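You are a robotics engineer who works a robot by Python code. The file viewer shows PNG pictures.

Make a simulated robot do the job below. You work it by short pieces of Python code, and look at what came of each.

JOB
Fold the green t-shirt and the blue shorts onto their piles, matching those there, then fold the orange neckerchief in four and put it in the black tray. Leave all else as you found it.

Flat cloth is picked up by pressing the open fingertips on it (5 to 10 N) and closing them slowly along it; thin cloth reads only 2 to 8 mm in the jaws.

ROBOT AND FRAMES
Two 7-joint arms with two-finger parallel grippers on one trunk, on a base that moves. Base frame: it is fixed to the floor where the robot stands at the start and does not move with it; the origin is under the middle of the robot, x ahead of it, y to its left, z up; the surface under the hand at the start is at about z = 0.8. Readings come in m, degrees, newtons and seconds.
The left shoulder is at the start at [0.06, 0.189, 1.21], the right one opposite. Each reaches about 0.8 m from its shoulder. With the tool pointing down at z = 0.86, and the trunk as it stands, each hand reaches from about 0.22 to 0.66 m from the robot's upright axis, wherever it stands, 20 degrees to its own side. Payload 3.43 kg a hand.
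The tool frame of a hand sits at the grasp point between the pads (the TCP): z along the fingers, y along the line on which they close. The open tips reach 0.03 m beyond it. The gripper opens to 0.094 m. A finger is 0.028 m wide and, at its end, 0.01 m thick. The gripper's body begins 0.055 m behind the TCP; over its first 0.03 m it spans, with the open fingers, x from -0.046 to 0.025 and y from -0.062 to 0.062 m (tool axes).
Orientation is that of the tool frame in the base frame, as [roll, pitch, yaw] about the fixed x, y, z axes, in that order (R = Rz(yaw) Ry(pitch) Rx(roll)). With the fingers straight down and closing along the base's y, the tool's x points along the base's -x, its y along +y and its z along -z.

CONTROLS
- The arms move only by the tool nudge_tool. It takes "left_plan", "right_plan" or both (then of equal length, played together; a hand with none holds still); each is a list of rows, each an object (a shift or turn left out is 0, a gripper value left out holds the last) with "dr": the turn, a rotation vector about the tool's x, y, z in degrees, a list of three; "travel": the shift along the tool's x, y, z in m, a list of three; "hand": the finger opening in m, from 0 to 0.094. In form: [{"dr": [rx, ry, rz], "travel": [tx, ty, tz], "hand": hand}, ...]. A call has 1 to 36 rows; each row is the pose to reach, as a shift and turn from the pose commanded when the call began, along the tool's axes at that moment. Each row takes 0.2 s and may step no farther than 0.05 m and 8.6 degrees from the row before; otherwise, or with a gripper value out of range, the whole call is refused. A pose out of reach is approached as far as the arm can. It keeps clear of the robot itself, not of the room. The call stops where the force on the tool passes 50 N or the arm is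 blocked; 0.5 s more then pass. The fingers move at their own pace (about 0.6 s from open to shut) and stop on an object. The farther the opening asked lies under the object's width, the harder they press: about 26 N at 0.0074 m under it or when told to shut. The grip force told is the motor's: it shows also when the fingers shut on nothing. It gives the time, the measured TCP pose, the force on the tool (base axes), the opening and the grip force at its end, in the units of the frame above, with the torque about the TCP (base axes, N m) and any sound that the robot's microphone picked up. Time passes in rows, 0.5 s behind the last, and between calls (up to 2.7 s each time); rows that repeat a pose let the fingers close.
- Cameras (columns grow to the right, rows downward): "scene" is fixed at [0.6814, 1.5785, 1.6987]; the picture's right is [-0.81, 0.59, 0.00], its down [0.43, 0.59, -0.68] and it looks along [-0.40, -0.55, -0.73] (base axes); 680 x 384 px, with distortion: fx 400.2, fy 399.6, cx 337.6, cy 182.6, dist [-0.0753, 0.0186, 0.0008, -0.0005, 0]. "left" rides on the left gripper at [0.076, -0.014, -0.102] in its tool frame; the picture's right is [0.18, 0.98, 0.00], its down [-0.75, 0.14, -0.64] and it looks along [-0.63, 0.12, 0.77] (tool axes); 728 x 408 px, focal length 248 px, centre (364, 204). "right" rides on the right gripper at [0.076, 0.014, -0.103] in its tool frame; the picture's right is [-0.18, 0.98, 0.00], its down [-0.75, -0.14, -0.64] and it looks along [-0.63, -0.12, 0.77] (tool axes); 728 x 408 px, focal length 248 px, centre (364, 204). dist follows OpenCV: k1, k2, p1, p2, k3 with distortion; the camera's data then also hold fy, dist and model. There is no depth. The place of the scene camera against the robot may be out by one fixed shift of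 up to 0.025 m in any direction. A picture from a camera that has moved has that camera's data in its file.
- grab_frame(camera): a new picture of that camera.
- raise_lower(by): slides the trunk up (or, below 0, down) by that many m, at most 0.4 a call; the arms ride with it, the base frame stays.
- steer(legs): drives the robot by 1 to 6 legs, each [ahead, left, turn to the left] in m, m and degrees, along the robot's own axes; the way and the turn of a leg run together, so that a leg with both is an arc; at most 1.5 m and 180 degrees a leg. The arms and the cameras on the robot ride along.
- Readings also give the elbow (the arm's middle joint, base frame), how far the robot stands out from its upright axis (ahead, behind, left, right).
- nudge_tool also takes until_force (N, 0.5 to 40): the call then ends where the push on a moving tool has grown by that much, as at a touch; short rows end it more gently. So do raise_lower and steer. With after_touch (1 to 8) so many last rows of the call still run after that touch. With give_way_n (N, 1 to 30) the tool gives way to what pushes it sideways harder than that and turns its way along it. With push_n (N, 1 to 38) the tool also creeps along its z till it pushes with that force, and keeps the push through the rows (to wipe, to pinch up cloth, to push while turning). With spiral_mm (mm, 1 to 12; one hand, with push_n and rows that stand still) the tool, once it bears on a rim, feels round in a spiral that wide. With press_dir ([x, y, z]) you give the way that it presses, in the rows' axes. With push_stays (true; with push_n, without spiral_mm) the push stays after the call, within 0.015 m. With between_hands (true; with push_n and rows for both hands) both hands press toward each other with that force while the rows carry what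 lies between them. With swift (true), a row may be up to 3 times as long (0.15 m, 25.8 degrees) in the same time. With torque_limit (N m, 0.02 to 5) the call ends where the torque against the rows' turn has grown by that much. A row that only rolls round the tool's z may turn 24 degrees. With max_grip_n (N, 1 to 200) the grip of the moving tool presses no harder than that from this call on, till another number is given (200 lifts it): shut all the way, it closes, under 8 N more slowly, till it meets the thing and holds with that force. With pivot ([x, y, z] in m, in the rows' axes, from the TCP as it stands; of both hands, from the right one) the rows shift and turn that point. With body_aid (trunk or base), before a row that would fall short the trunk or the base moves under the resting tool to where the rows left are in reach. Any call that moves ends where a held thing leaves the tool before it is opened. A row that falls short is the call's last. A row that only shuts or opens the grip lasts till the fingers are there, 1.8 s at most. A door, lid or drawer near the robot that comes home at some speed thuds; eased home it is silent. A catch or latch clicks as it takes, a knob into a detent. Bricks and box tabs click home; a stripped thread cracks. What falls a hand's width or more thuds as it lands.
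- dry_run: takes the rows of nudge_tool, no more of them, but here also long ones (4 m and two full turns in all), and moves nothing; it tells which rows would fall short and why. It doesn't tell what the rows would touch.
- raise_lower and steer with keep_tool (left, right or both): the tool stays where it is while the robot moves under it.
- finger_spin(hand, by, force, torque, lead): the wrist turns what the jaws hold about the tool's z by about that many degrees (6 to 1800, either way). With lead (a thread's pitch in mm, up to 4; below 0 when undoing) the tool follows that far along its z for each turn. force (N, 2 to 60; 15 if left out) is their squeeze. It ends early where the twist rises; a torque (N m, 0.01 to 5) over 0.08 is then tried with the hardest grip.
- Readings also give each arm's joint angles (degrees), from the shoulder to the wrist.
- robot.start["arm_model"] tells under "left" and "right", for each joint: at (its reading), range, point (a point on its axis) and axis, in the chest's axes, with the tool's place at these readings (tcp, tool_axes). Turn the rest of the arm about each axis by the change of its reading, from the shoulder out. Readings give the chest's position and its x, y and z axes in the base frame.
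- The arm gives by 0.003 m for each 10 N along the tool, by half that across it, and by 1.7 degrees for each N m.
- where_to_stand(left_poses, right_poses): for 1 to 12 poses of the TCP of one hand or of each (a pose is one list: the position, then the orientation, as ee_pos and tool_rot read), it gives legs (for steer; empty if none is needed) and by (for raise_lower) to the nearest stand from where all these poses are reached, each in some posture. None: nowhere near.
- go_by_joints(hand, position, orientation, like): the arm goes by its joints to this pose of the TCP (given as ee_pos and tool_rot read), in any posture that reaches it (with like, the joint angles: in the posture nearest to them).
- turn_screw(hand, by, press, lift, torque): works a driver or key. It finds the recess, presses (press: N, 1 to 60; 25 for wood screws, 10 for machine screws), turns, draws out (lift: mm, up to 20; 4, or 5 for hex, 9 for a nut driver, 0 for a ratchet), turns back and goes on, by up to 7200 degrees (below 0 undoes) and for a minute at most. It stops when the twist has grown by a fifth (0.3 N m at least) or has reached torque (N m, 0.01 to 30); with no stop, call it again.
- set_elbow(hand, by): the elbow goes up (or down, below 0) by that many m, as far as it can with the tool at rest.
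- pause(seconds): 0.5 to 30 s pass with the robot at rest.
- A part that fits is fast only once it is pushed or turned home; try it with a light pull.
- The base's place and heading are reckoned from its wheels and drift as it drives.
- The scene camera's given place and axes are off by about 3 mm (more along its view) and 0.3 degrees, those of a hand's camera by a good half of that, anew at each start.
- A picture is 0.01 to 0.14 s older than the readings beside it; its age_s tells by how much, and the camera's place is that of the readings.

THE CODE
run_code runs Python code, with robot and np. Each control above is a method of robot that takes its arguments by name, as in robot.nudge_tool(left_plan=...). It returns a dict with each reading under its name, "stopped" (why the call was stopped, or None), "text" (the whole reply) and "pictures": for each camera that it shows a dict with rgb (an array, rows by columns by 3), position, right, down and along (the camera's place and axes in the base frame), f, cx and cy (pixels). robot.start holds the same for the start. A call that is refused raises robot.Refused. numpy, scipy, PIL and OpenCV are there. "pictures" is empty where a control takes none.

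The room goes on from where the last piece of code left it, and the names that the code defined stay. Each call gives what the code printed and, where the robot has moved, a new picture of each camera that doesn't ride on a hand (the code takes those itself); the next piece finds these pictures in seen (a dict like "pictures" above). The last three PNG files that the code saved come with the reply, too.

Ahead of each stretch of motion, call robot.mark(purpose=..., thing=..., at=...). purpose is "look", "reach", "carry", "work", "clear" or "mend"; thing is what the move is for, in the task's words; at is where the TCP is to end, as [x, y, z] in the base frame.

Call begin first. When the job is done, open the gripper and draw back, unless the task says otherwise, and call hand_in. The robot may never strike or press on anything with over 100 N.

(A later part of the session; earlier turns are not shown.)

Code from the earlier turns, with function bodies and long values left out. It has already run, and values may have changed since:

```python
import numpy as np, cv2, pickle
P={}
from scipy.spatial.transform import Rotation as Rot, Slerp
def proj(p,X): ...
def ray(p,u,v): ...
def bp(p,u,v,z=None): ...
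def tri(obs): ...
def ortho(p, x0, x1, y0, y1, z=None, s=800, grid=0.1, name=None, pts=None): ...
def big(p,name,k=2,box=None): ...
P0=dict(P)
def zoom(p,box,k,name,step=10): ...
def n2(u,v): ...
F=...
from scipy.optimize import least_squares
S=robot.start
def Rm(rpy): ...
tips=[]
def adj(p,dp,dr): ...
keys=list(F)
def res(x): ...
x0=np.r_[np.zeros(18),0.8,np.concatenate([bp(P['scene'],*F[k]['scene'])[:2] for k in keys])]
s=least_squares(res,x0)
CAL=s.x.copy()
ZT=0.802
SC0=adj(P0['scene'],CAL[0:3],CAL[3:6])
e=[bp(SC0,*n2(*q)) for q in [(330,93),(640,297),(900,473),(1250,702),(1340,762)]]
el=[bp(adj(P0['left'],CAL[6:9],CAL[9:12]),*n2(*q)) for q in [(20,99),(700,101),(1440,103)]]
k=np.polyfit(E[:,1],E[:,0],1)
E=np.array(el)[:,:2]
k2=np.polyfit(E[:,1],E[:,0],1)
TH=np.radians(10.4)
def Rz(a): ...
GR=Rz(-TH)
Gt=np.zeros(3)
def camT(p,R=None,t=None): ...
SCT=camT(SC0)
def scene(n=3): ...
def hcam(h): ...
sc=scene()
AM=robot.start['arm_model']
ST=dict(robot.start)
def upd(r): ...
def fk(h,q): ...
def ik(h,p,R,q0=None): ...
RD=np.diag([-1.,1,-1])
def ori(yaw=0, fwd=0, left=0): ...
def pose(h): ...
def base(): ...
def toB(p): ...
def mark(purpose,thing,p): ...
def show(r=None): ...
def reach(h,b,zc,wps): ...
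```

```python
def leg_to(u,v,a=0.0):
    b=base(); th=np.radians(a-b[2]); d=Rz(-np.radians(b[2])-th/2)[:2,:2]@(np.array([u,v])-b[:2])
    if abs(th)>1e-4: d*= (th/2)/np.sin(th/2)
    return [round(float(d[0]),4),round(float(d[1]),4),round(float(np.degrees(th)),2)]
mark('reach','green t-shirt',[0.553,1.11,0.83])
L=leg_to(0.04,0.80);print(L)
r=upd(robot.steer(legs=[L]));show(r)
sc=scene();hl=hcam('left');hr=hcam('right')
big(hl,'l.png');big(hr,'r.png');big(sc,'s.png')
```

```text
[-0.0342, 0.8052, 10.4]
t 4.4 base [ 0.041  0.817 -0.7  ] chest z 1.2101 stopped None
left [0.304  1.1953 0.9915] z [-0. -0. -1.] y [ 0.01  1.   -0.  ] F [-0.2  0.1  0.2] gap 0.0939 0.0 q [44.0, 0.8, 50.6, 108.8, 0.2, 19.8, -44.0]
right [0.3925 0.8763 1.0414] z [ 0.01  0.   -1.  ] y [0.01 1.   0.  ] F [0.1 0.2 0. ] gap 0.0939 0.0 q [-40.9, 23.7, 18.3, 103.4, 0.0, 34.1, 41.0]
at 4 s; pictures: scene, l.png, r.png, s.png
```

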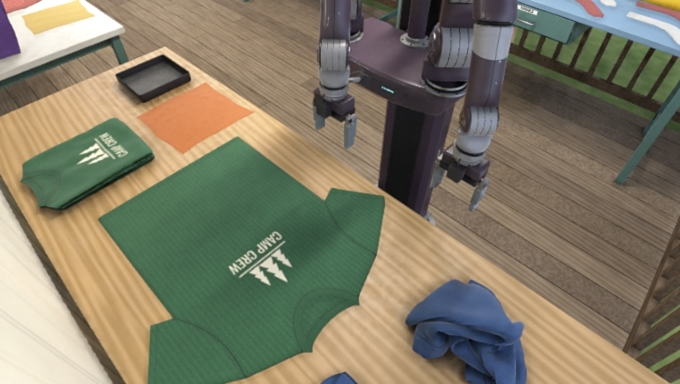

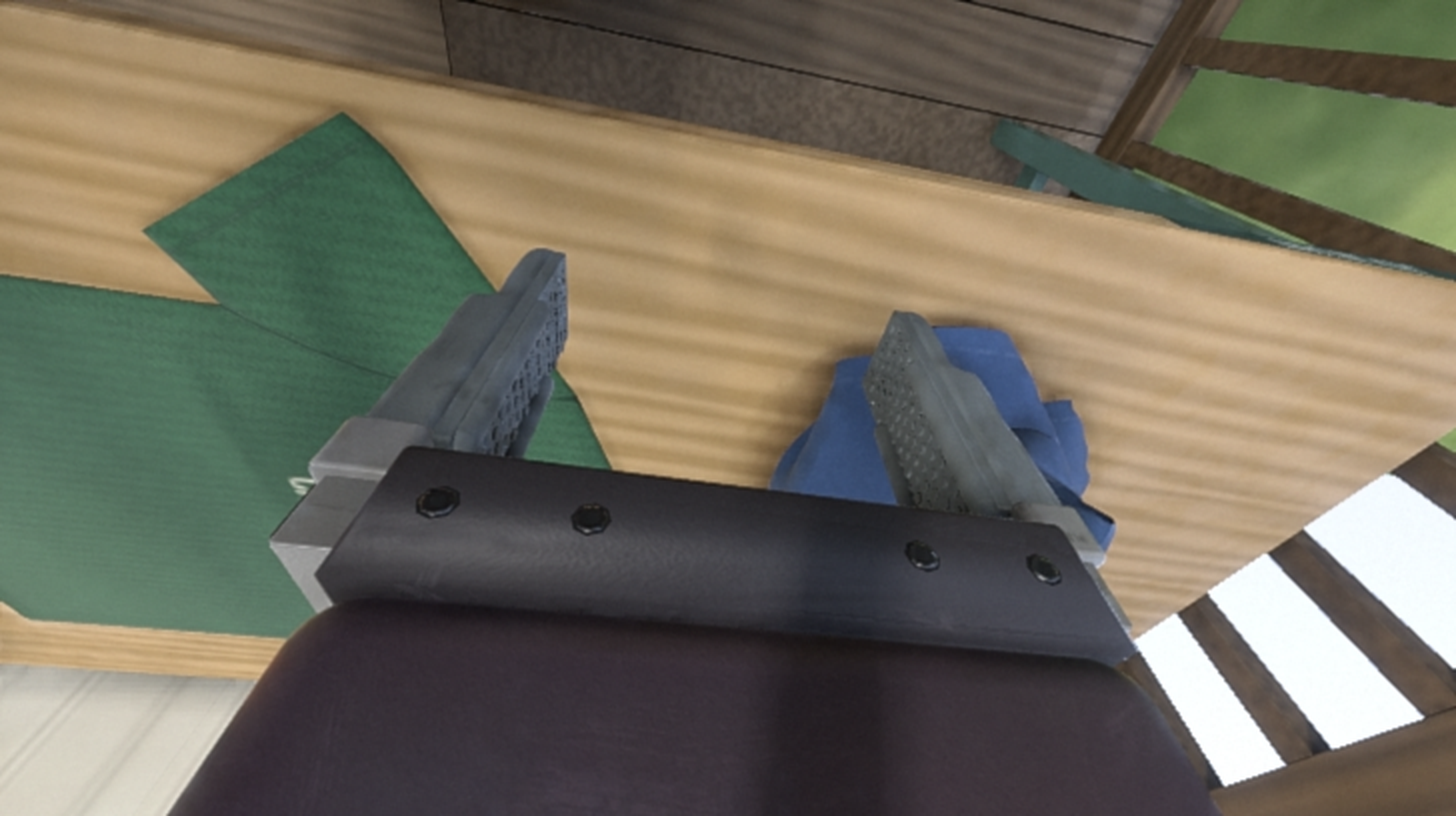

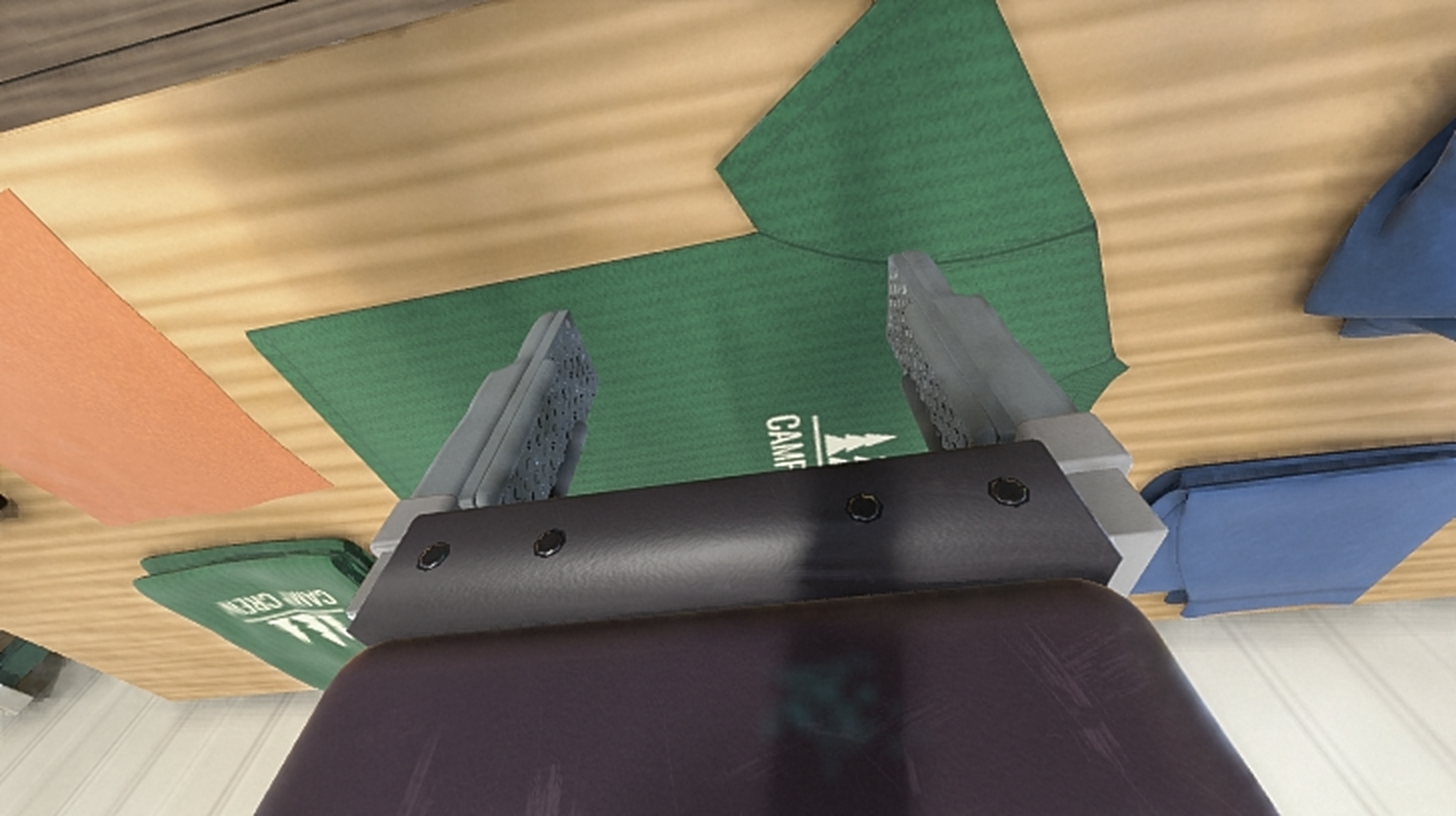

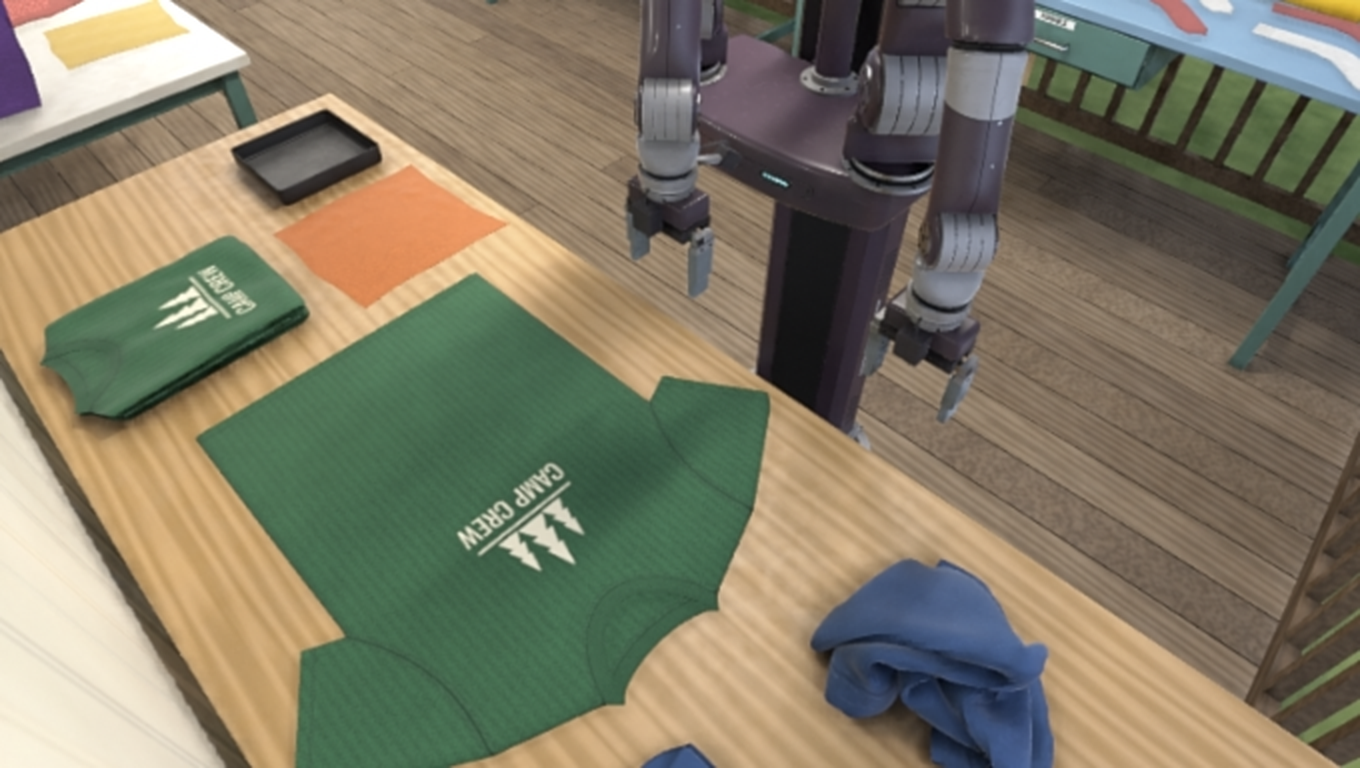

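```python
def ptT(u,v): return np.array([u,v,ZT])
known={'hem_n':ptT(0.4415,0.4575),'pit':ptT(0.4415,0.879),'slv':ptT(0.392,0.857),'seam':ptT(0.479,1.106),'neck':ptT(0.6135,1.168),'tip':ptT(0.307,0.992),
 'nk_nl':GR@np.r_[CAL[21:23],ZT],'nk_fl':GR@np.r_[CAL[23:25],ZT]}
obsR={'hem_n':n2(246,332),'pit':n2(759,232),'slv':n2(716,169),'seam':n2(1095,220),'neck':n2(1130,367),'nk_nl':n2(9,188),'nk_fl':n2(334,485)}
obsL={'tip':n2(342,112),'slv':n2(143,231),'pit':n2(219,303)}
for c,o in((hr,obsR),(hl,obsL)):
    for k,uv in o.items(): print(k,np.round(known[k],3),np.round(bp(c,*uv)-known[k],4))
ortho(hr,0.6,1.15,1.1,1.75,s=1600,z=0.825,grid=0.05,name='o.png')
big(hr,'r.png',6,(550,200,728,320))
zoom(sc,(290,60,510,220),6,'a.png')
for h in('left','right'):
    p,R=pose(h)
    for sg in(1,-1): print(h,proj(sc,p+R@[0,sg*0.052,0.03]))
```

```text
hem_n [0.442 0.458 0.802] [0.0027 0.0189 0.    ]
pit [0.442 0.879 0.802] [0.0039 0.0098 0.    ]
slv [0.392 0.857 0.802] [0.0079 0.0112 0.    ]
seam [0.479 1.106 0.802] [0.0034 0.0091 0.    ]
neck [0.614 1.168 0.802] [0.0067 0.0098 0.    ]
nk_nl [0.318 0.393 0.802] [0.0021 0.0208 0.    ]
nk_fl [0.621 0.4   0.802] [-0.0017  0.0164  0.    ]
tip [0.307 0.992 0.802] [0.0019 0.0009 0.    ]
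slv [0.392 0.857 0.802] [ 0.0038 -0.0001  0.    ]
pit [0.442 0.879 0.802] [-0.0017  0.      0.    ]
left [472.93341606 207.2114421 ]
left [436.78512477 184.70522483]
right [349.43383078 146.98148928]
right [320.81678421 128.64861115]
at 4 s; pictures: o.png, r.png, a.png
```

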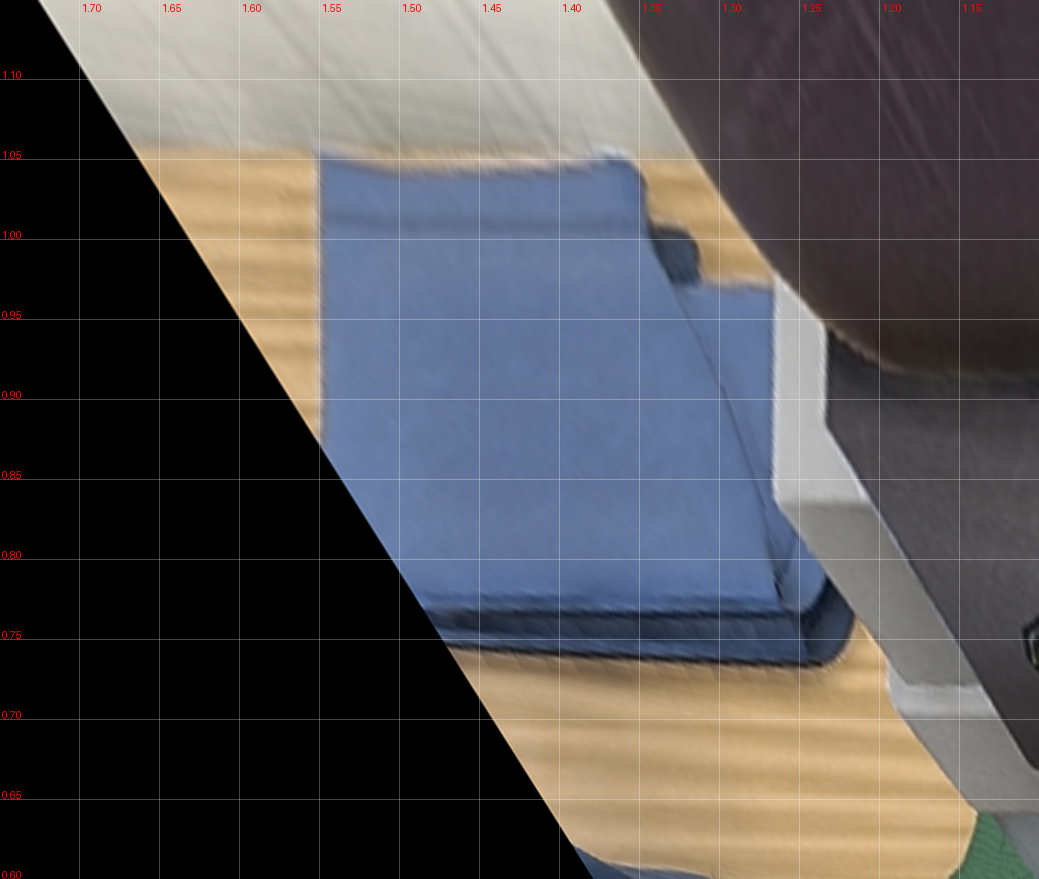

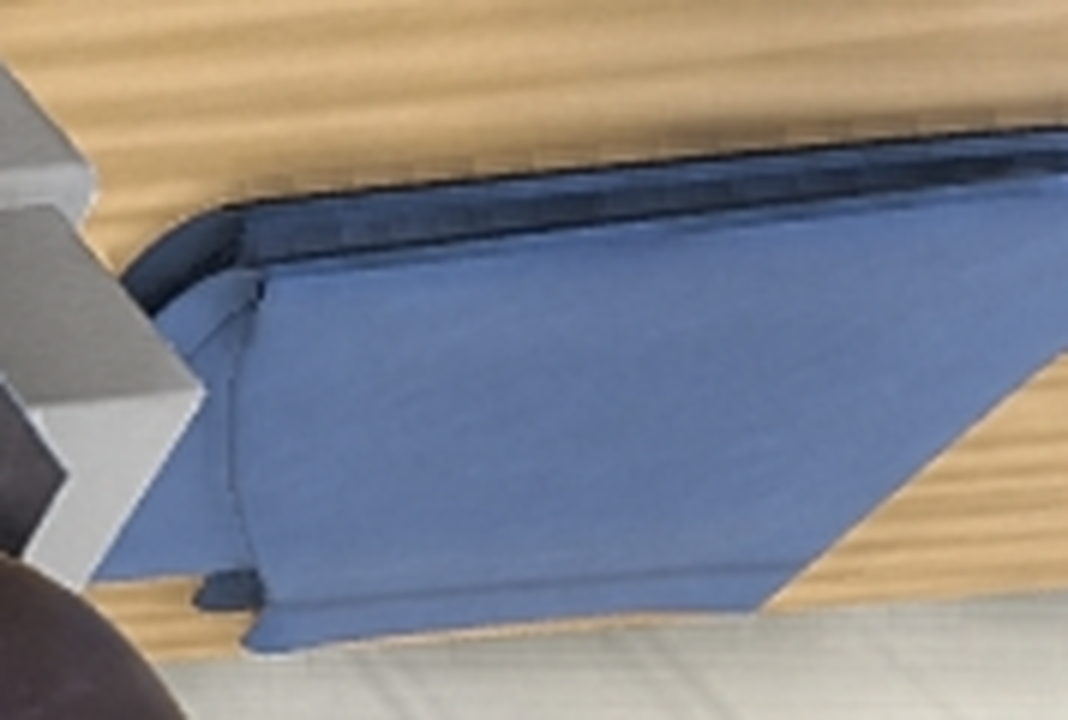

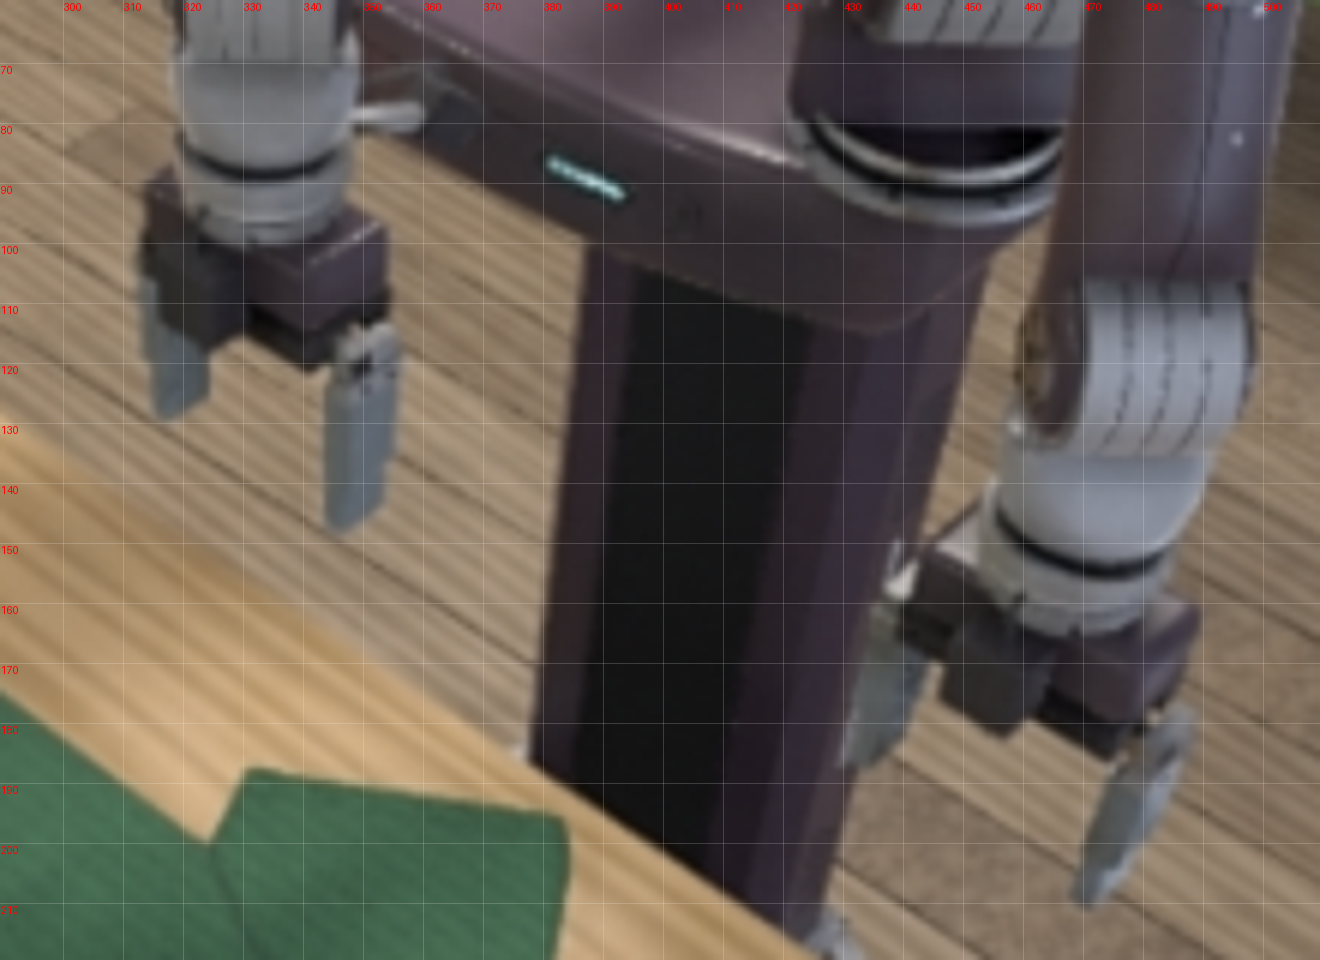

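```python
def camadj(p,R_tool,c):
    return adj(p,R_tool@c[:3],R_tool@c[3:])
raw2={'left':robot.grab_frame(camera='left')['pictures']['left'],'right':robot.grab_frame(camera='right')['pictures']['right']}
Rt1={h:Rm(S[h+'_tool_rot']) for h in raw2}; Rt2={h:Rm(ST[h+'_tool_rot']) for h in raw2}
O=[] # (key, station, cam, uv)
for k,f in F.items():
    for c,uv in f.items(): O.append((k,1,c,uv))
for k,uv in obsR.items(): O.append((k,2,'right',uv))
for k,uv in obsL.items(): O.append((k,2,'left',uv))
for k in('hem_n','pit','slv','seam','neck','tip'): O.append((k,1,'scene',tuple(proj(SCT,known[k]))))
O.append(('hem_f',2,'left',n2(20,619))) if False else None
tips2=[]
for h,pp in(('left',[(472,208.5),(434,186)]),('right',[(349,146.5),(320,128)])):
    for sg,uv in zip((1,-1),pp): tips2.append((np.array(ST[h+'_ee_pos'])+Rt2[h]@[0,sg*0.052,0.03],uv))
ks=sorted(set(o[0] for o in O)); b2=np.r_[ST['robot x, y, heading'][:2],0]
def res2(x):
    z=x[18]; Rd=Rz(x[21]); td=np.r_[x[19:21],0]+b2-Rd@b2
    cams={(1,'scene'):adj(P0['scene'],x[0:3],x[3:6])}
    for h,c in(('left',x[6:12]),('right',x[12:18])):
        cams[1,h]=camadj(P0[h],Rt1[h],c); cams[2,h]=camT(camadj(raw2[h],Rt2[h],c),Rd,td)
    r=[]
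    for k,st,c,uv in O:
        i=ks.index(k); r+=list((proj(cams[st,c],np.r_[x[22+2*i:24+2*i],z])-uv)/0.8)
    for X,uv in tips: r+=list((proj(cams[1,'scene'],X)-uv)/1.3)
    for X,uv in tips2: r+=list((proj(cams[1,'scene'],Rd@X+td)-uv)/1.6)
    r+=list(x[0:3]/0.015)+list(x[3:6]/0.005)+list(x[6:9]/0.004)+list(x[9:12]/0.006)+list(x[12:15]/0.004)+list(x[15:18]/0.006)+[(z-0.8)/0.02]+list(x[19:21]/0.015)+[x[21]/0.015]
    return np.array(r)
x0=np.r_[np.zeros(18),0.8,0,0,0,np.concatenate([bp(SC0,*[o[3] for o in O if o[0]==k and o[2]=='scene'][0])[:2] for k in ks])]
s2=least_squares(res2,x0); print(np.round(s2.x[:22],4)); print(np.round(s2.fun,1))
for i,k in enumerate(ks): print(k,np.round(Rz(-TH)@np.r_[s2.x[22+2*i:24+2*i],0],4))
```

```text
[ 3.300e-03 -5.000e-03 -8.700e-03  2.900e-03  3.000e-04  2.000e-04
 -5.000e-04  7.000e-04 -1.000e-04 -2.600e-03  0.000e+00 -1.500e-03
  3.500e-03 -2.700e-03 -3.800e-03  9.900e-03  5.800e-03 -3.600e-03
  8.035e-01  1.100e-03 -3.800e-03 -1.900e-03]
[-0.6  0.3  0.6 -0.1 -0.2  0.   0.1  0.1  0.6 -0.2  0.  -0.2 -0.3 -0.2
 -0.1 -0.2  0.1  0.3  0.   0.1  0.4 -0.4 -0.1  0.1 -0.3 -0.4 -0.4  0.
  0.   0.3  0.1 -0.1 -0.2  0.3  0.1  0.   0.  -0.2  0.5 -0.6  0.1  0.6
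  0.1  0.3  0.3 -0.2 -0.7  1.   0.5 -0.5 -0.2 -0.  -0.5  0.7 -0.1 -0.3
  0.5  0.2 -0.6  0.4  0.3  0.1 -0.2 -0.8  1.  -0.9 -0.5  0.1 -0.2  0.2
  0.2 -0.3 -0.6  0.6  0.1  0.  -0.1  0.2 -0.  -0.4  0.  -0.2  0.9 -0.7
 -1.   1.6  1.  -0.6  0.2  0.1 -0.3 -0.1]
hem_f [0.9379 0.4622 0.    ]
hem_n [0.442 0.459 0.   ]
neck [0.6126 1.166  0.    ]
nk_fl [0.6195 0.3996 0.    ]
nk_nl [0.3166 0.3925 0.    ]
nk_nr [0.3312 0.0917 0.    ]
pit [0.4404 0.8782 0.    ]
seam [0.4769 1.1045 0.    ]
slv [0.3953 0.8572 0.    ]
tab [ 0.2905 -0.3031  0.    ]
tip [0.3097 0.9913 0.    ]
at 4 s; pictures: none, as the robot has not moved
```

```python
from scipy.interpolate import PchipInterpolator
C2=s2.x.copy(); ZT=0.803
SCT=camT(adj(P0['scene'],C2[0:3],C2[3:6]),Rz(-TH),np.zeros(3))
HC={'left':C2[6:12],'right':C2[12:18]}
Rd=Rz(C2[21]); td=np.r_[C2[19:21],0]+b2-Rd@b2
GR=Rz(-TH)@Rd; Gt=Rz(-TH)@td
def hcam(h):
    r=robot.grab_frame(camera=h); p=r['pictures'][h]
    return camT(camadj(p,Rm(ST[h+'_tool_rot']),HC[h]))
GAP={'left':0.094,'right':0.094}
def curve(h,wps,ts=None):
    # wps: list of (p,R,gap); returns f(t), t in 0..1
    p0,R0=pose(h); Ps=[p0];Rs=[R0];Gs=[GAP[h]]
    for w in wps:
        Ps.append(np.array(w[0],float) if w[0] is not None else Ps[-1]); Rs.append(w[1] if len(w)>1 and w[1] is not None else Rs[-1]); Gs.append(w[2] if len(w)>2 and w[2] is not None else Gs[-1])
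    if ts is None:
        d=[max(np.linalg.norm(Ps[i+1]-Ps[i]),Rot.from_matrix(Rs[i+1]@Rs[i].T).magnitude()*0.3,0.004) for i in range(len(wps))]
        ts=np.r_[0,np.cumsum(d)]/sum(d)
    else: ts=np.r_[0,ts]/ts[-1]
    ts[-1]=1.0
    fp=PchipInterpolator(ts,np.array(Ps)); fr=Slerp(ts,Rot.from_matrix(np.array(Rs)))
    return lambda t:(fp(t),fr(t).as_matrix(),float(np.interp(t,ts,Gs)))
def torows(h,poses):
    p0,R0=pose(h)
    return [{'travel':[round(float(x),5) for x in R0.T@(p-p0)],'dr':[round(float(x),3) for x in Rot.from_matrix(R0.T@R).as_rotvec(degrees=True)],'hand':round(min(max(g,0),0.094),4)} for p,R,g in poses]
def plan(left=None,right=None,step=0.04,rstep=7.5,ts=None,nmin=1,ease=0.35):
    fs={h:curve(h,w,ts) for h,w in(('left',left),('right',right)) if w}
    for n in range(nmin,200):
        t=np.arange(n+1)/n; t=np.clip(t-ease*np.sin(2*np.pi*t)/(2*np.pi),0,1)
        out={h:[f(x) for x in t] for h,f in fs.items()}
        if all(np.linalg.norm(a[0]-b[0])<=step and np.degrees(Rot.from_matrix(a[1]@b[1].T).magnitude())<=rstep for o in out.values() for a,b in zip(o,o[1:])): break
    return {h:o[1:] for h,o in out.items()}
def play(pl,quiet=False,**kw):
    n=len(next(iter(pl.values())))
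    for i in range(0,n,36):
        r=upd(robot.nudge_tool(**{h+'_plan':torows(h,o[i:i+36]) for h,o in pl.items()},**kw))
        for h,o in pl.items(): GAP[h]=o[i:i+36][-1][2]
        if r['stopped']: break
    if not quiet: print('rows',n); show(r)
    return r
def dry(pl):
    n=len(next(iter(pl.values()))); k=int(np.ceil(n/36)); idx=sorted(set(list(range(k-1,n,k))+[n-1]))[-36:]
    r=robot.dry_run(**{h+'_plan':torows(h,[o[i] for i in idx]) for h,o in pl.items()}); print('dry',n,r['text'])
def go(left=None,right=None,step=0.04,rstep=7.5,ts=None,nmin=1,ease=0.35,quiet=False,**kw):
    return play(plan(left,right,step,rstep,ts,nmin,ease),quiet,**kw)
pL=np.array([0.552,1.10,0.85]);pR=np.array([0.552,0.483,0.85])
pl=plan(left=[(pL+[-0.03,0.01,0.05],ori(-80),0.06),(pL,ori(-90),0.06)],right=[(pR+[-0.015,0.04,0.06],ori(80),0.06),(pR,ori(90),0.06)],ts=[0.82,1],step=0.045,rstep=8.2)
dry(pl)
mark('reach','green t-shirt',pL)
play(pl)
hl=hcam('left');hr=hcam('right');big(hl,'l.png');big(hr,'r.png')
```

```text
dry 17 every row is in reach
rows 17
t 8.9 base [ 0.041  0.813 -0.809] chest z 1.2099 stopped None
left [0.5508 1.0984 0.8512] z [ 0.  0. -1.] y [1. 0. 0.] F [0.2 0.4 0. ] gap 0.0598 0.1 q [13.1, 52.9, 36.2, 60.5, 0.2, 30.2, -102.6]
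right [0.5511 0.4814 0.8504] z [ 0. -0. -1.] y [-1.  0. -0.] F [-0.   0.3 -0.3] gap 0.0601 0.0 q [16.9, 62.8, 17.9, 69.5, 0.0, 29.6, -107.4]
  > left joints allow a turn about the tool's z of: [70.0, -270.0]
  > right joints allow a turn about the tool's z of: [280.0, -60.0]
at 9 s; pictures: scene, l.png, r.png
```

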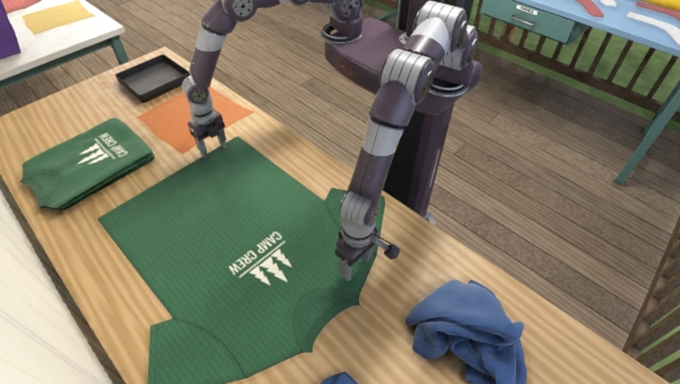

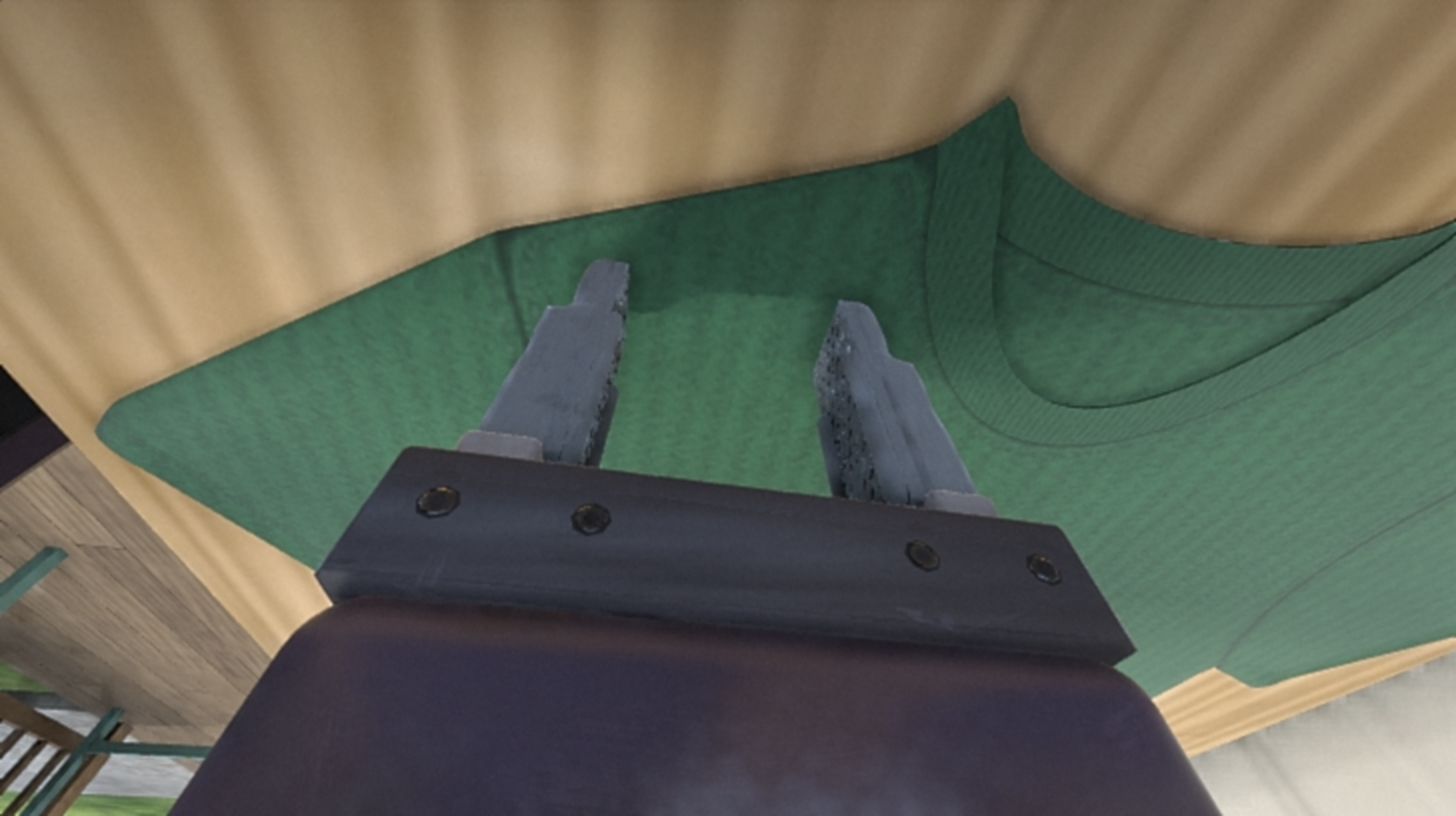

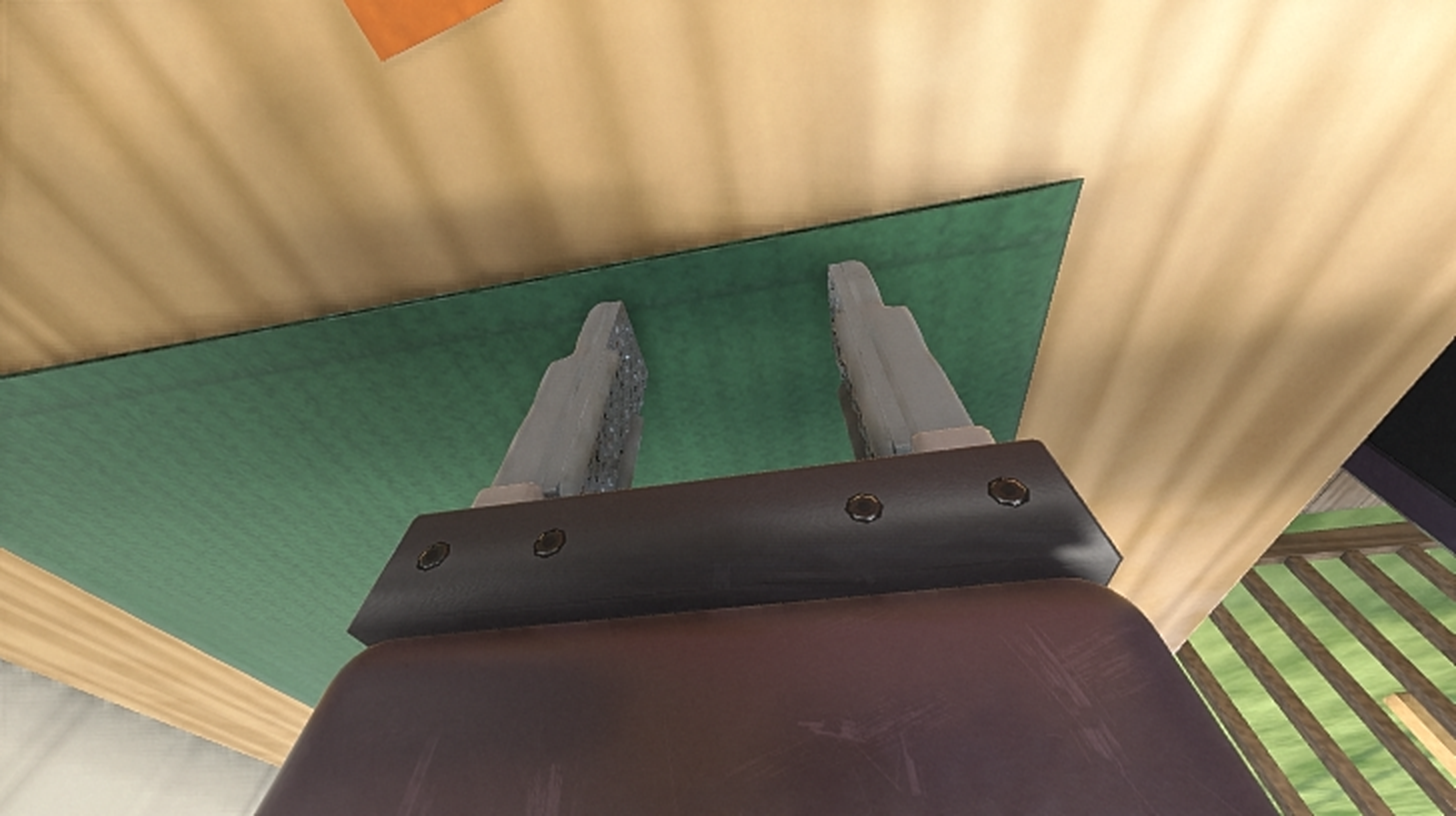

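```python
print(bp(hr,*n2(1083,178)),bp(hr,*n2(383,62)),bp(hl,*n2(497,231)),bp(hl,*n2(1009,96)))
r=go(left=[([0.552,1.10,0.825],ori(-90))],right=[([0.552,0.483,0.825],ori(90))],step=0.004,ease=0,until_force=3)
```

```text
[0.44788865 0.46025958 0.803     ] [0.63009105 0.39860485 0.803     ] [0.47914798 1.10594895 0.803     ] [0.61367588 1.16707174 0.803     ]
rows 7
t 10.6 base [ 0.041  0.813 -0.809] chest z 1.2098 stopped stopped in row 6 (right hand): the force on the tool changed by as much as was asked; the commanded pose now lies on the row's line, as far along as the tool got
left [0.5512 1.0997 0.8371] z [ 0.  0. -1.] y [1. 0. 0.] F [-0.3  0.1  0.6] gap 0.0598 0.0 q [13.3, 55.7, 35.8, 58.7, 0.2, 29.6, -102.7]
right [0.5518 0.4827 0.8373] z [ 0. -0. -1.] y [-1.  0. -0.] F [0.  0.1 1.4] gap 0.0601 0.0 q [16.8, 65.0, 17.9, 67.8, -0.1, 29.0, -107.2]
  > left joints allow a turn about the tool's z of: [70.0, -270.0]
  > right joints allow a turn about the tool's z of: [280.0, -60.0]
  > stopped in row 6 (right hand): the force on the tool changed by as much as was asked; the commanded pose now lies on the row's line, as far along as the tool got
at 11 s; pictures: scene
```

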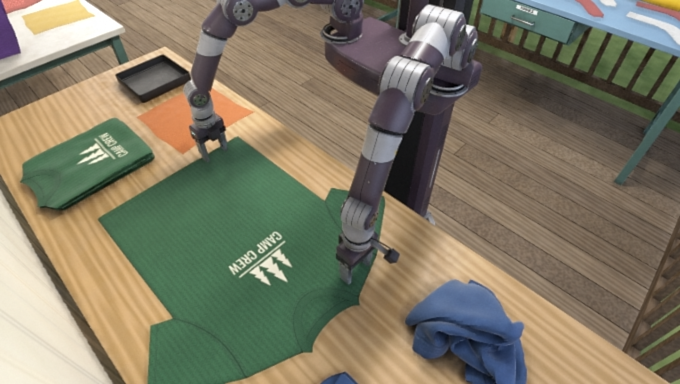

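```python
def pinch(hands,f=7,dg=0.007,hold=3,**kw):
    g0=max(GAP[h] for h in hands); n=int(np.ceil(g0/dg))
    pl={}
    for h in hands:
        gs=[GAP[h]]*hold+list(np.linspace(GAP[h],0,n+1)[1:])+[0]
        pl[h+'_plan']=[{'hand':round(float(g),4)} for g in gs]; GAP[h]=0
    r=upd(robot.nudge_tool(**pl,push_n=f,**kw)); show(r); return r
def look(k=1.6):
    global hl,hr,sc
    hl=hcam('left');hr=hcam('right');sc=scene()
    big(hl,'l.png',k);big(hr,'r.png',k);big(sc,'s.png',2)
pinch(['left','right'])
look()
```

```text
t 18.8 base [ 0.041  0.813 -0.809] chest z 1.21 stopped None
left [0.5531 1.0997 0.8353] z [ 0.  0. -1.] y [ 1. -0.  0.] F [0.3 0.7 6.6] gap 0.0066 5.8 q [13.2, 56.5, 35.3, 58.1, -0.1, 29.8, -102.5]
right [0.5531 0.4834 0.8365] z [ 0.  0. -1.] y [-1. -0. -0.] F [ 0.8 -0.6  6.6] gap 0.0066 4.7 q [16.7, 65.4, 17.7, 67.3, 0.2, 29.3, -107.6]
  > left joints allow a turn about the tool's z of: [70.0, -270.0]
  > right joints allow a turn about the tool's z of: [280.0, -60.0]
at 19 s; pictures: scene, l.png, r.png, s.png
```

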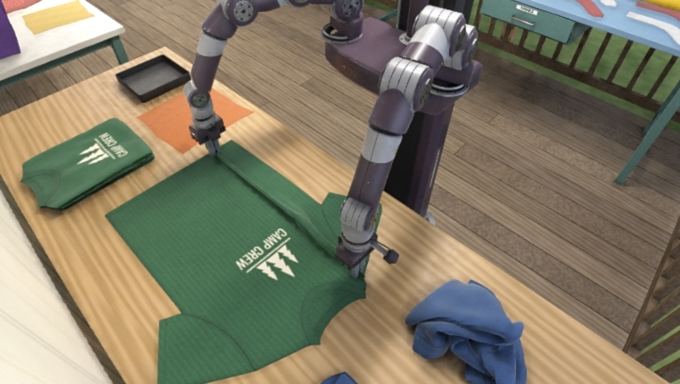

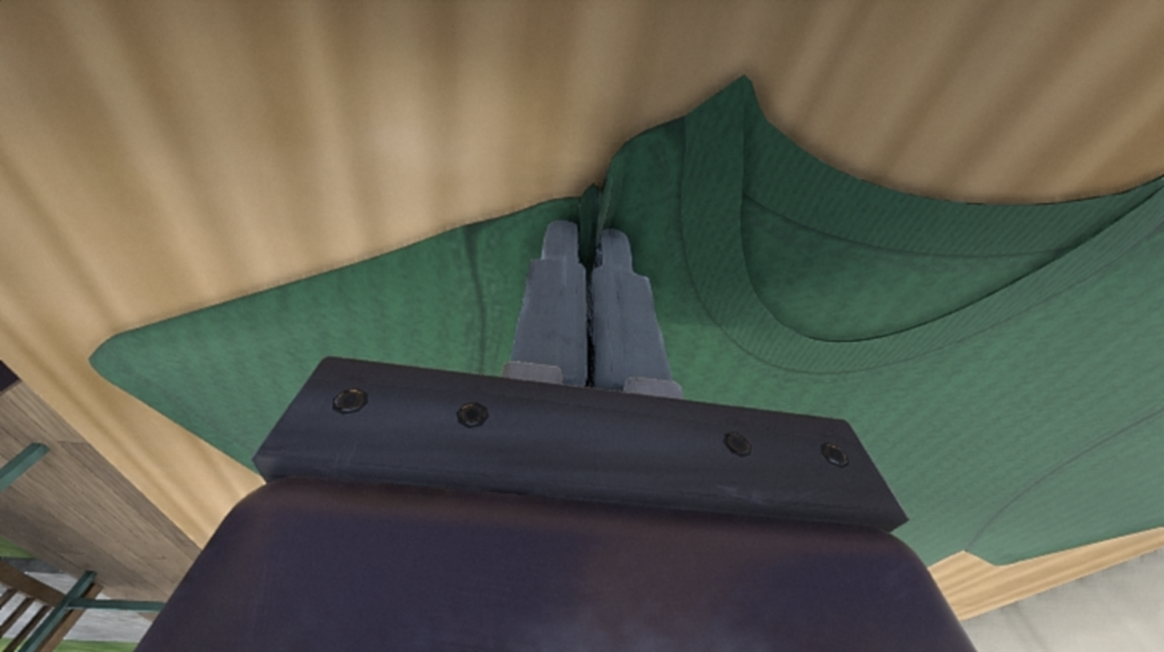

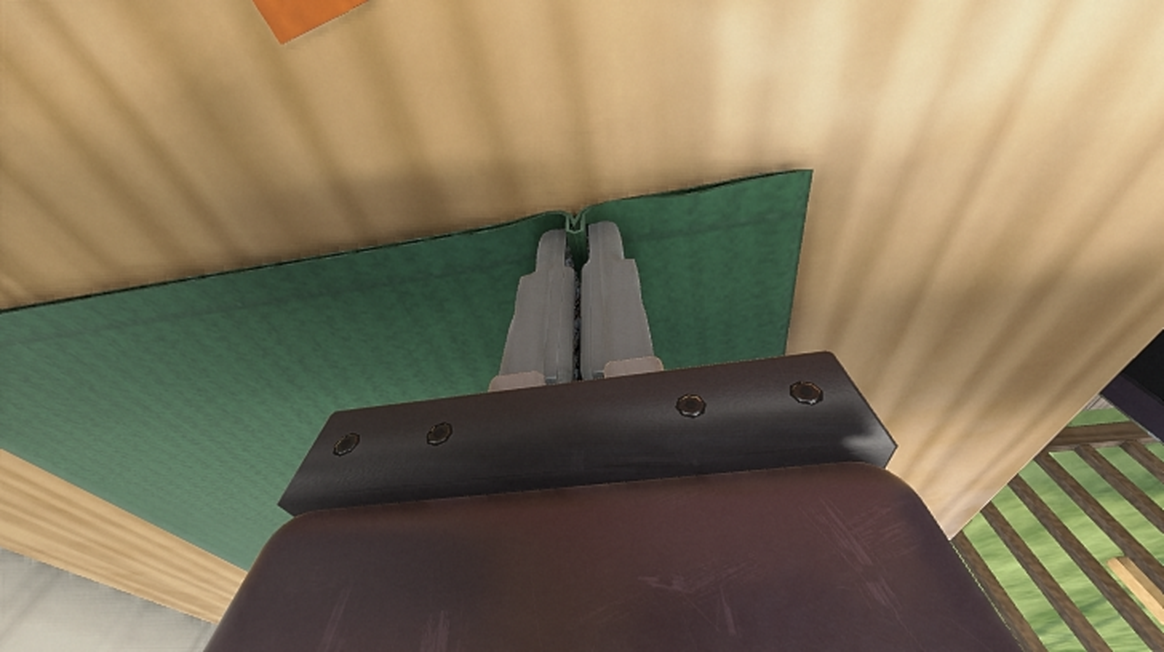

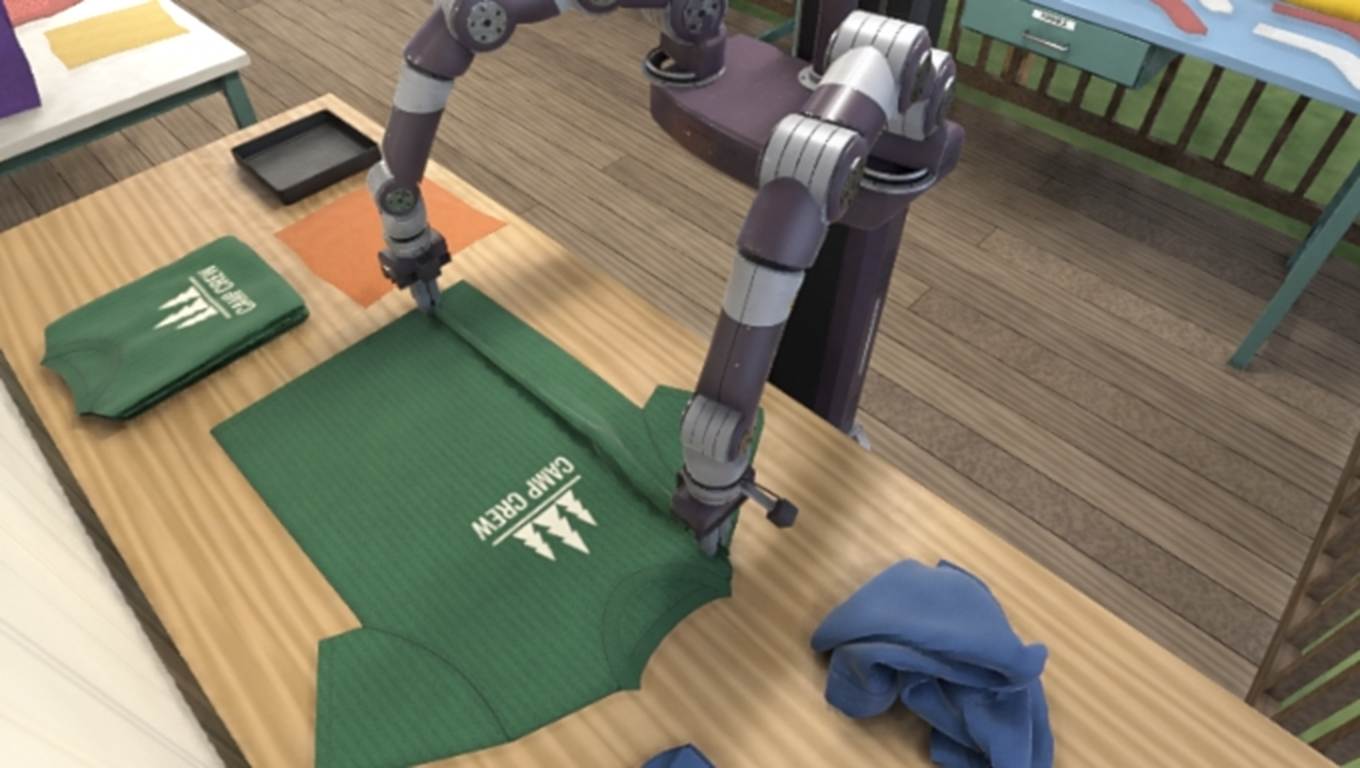

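```python
mark('work','green t-shirt',[0.38,1.10,1.35])
r=upd(robot.raise_lower(by=0.2));show(r)
look()
```

```text
t 21.9 base [ 0.041  0.813 -0.809] chest z 1.4074 stopped None
left [0.5524 1.1    1.0311] z [-0.  0. -1.] y [ 1. -0. -0.] F [-0.2 -0.5  0.1] gap 0.0064 5.4 q [13.2, 56.9, 34.4, 59.3, -0.1, 29.3, -102.6]
right [0.5526 0.4831 1.0321] z [-0.  0. -1.] y [-1. -0.  0.] F [ 0.3  1.1 -0.3] gap 0.0037 25.1 q [16.8, 66.0, 16.5, 68.3, 0.4, 29.1, -107.9]
at 23 s; pictures: scene, l.png, r.png, s.png
```

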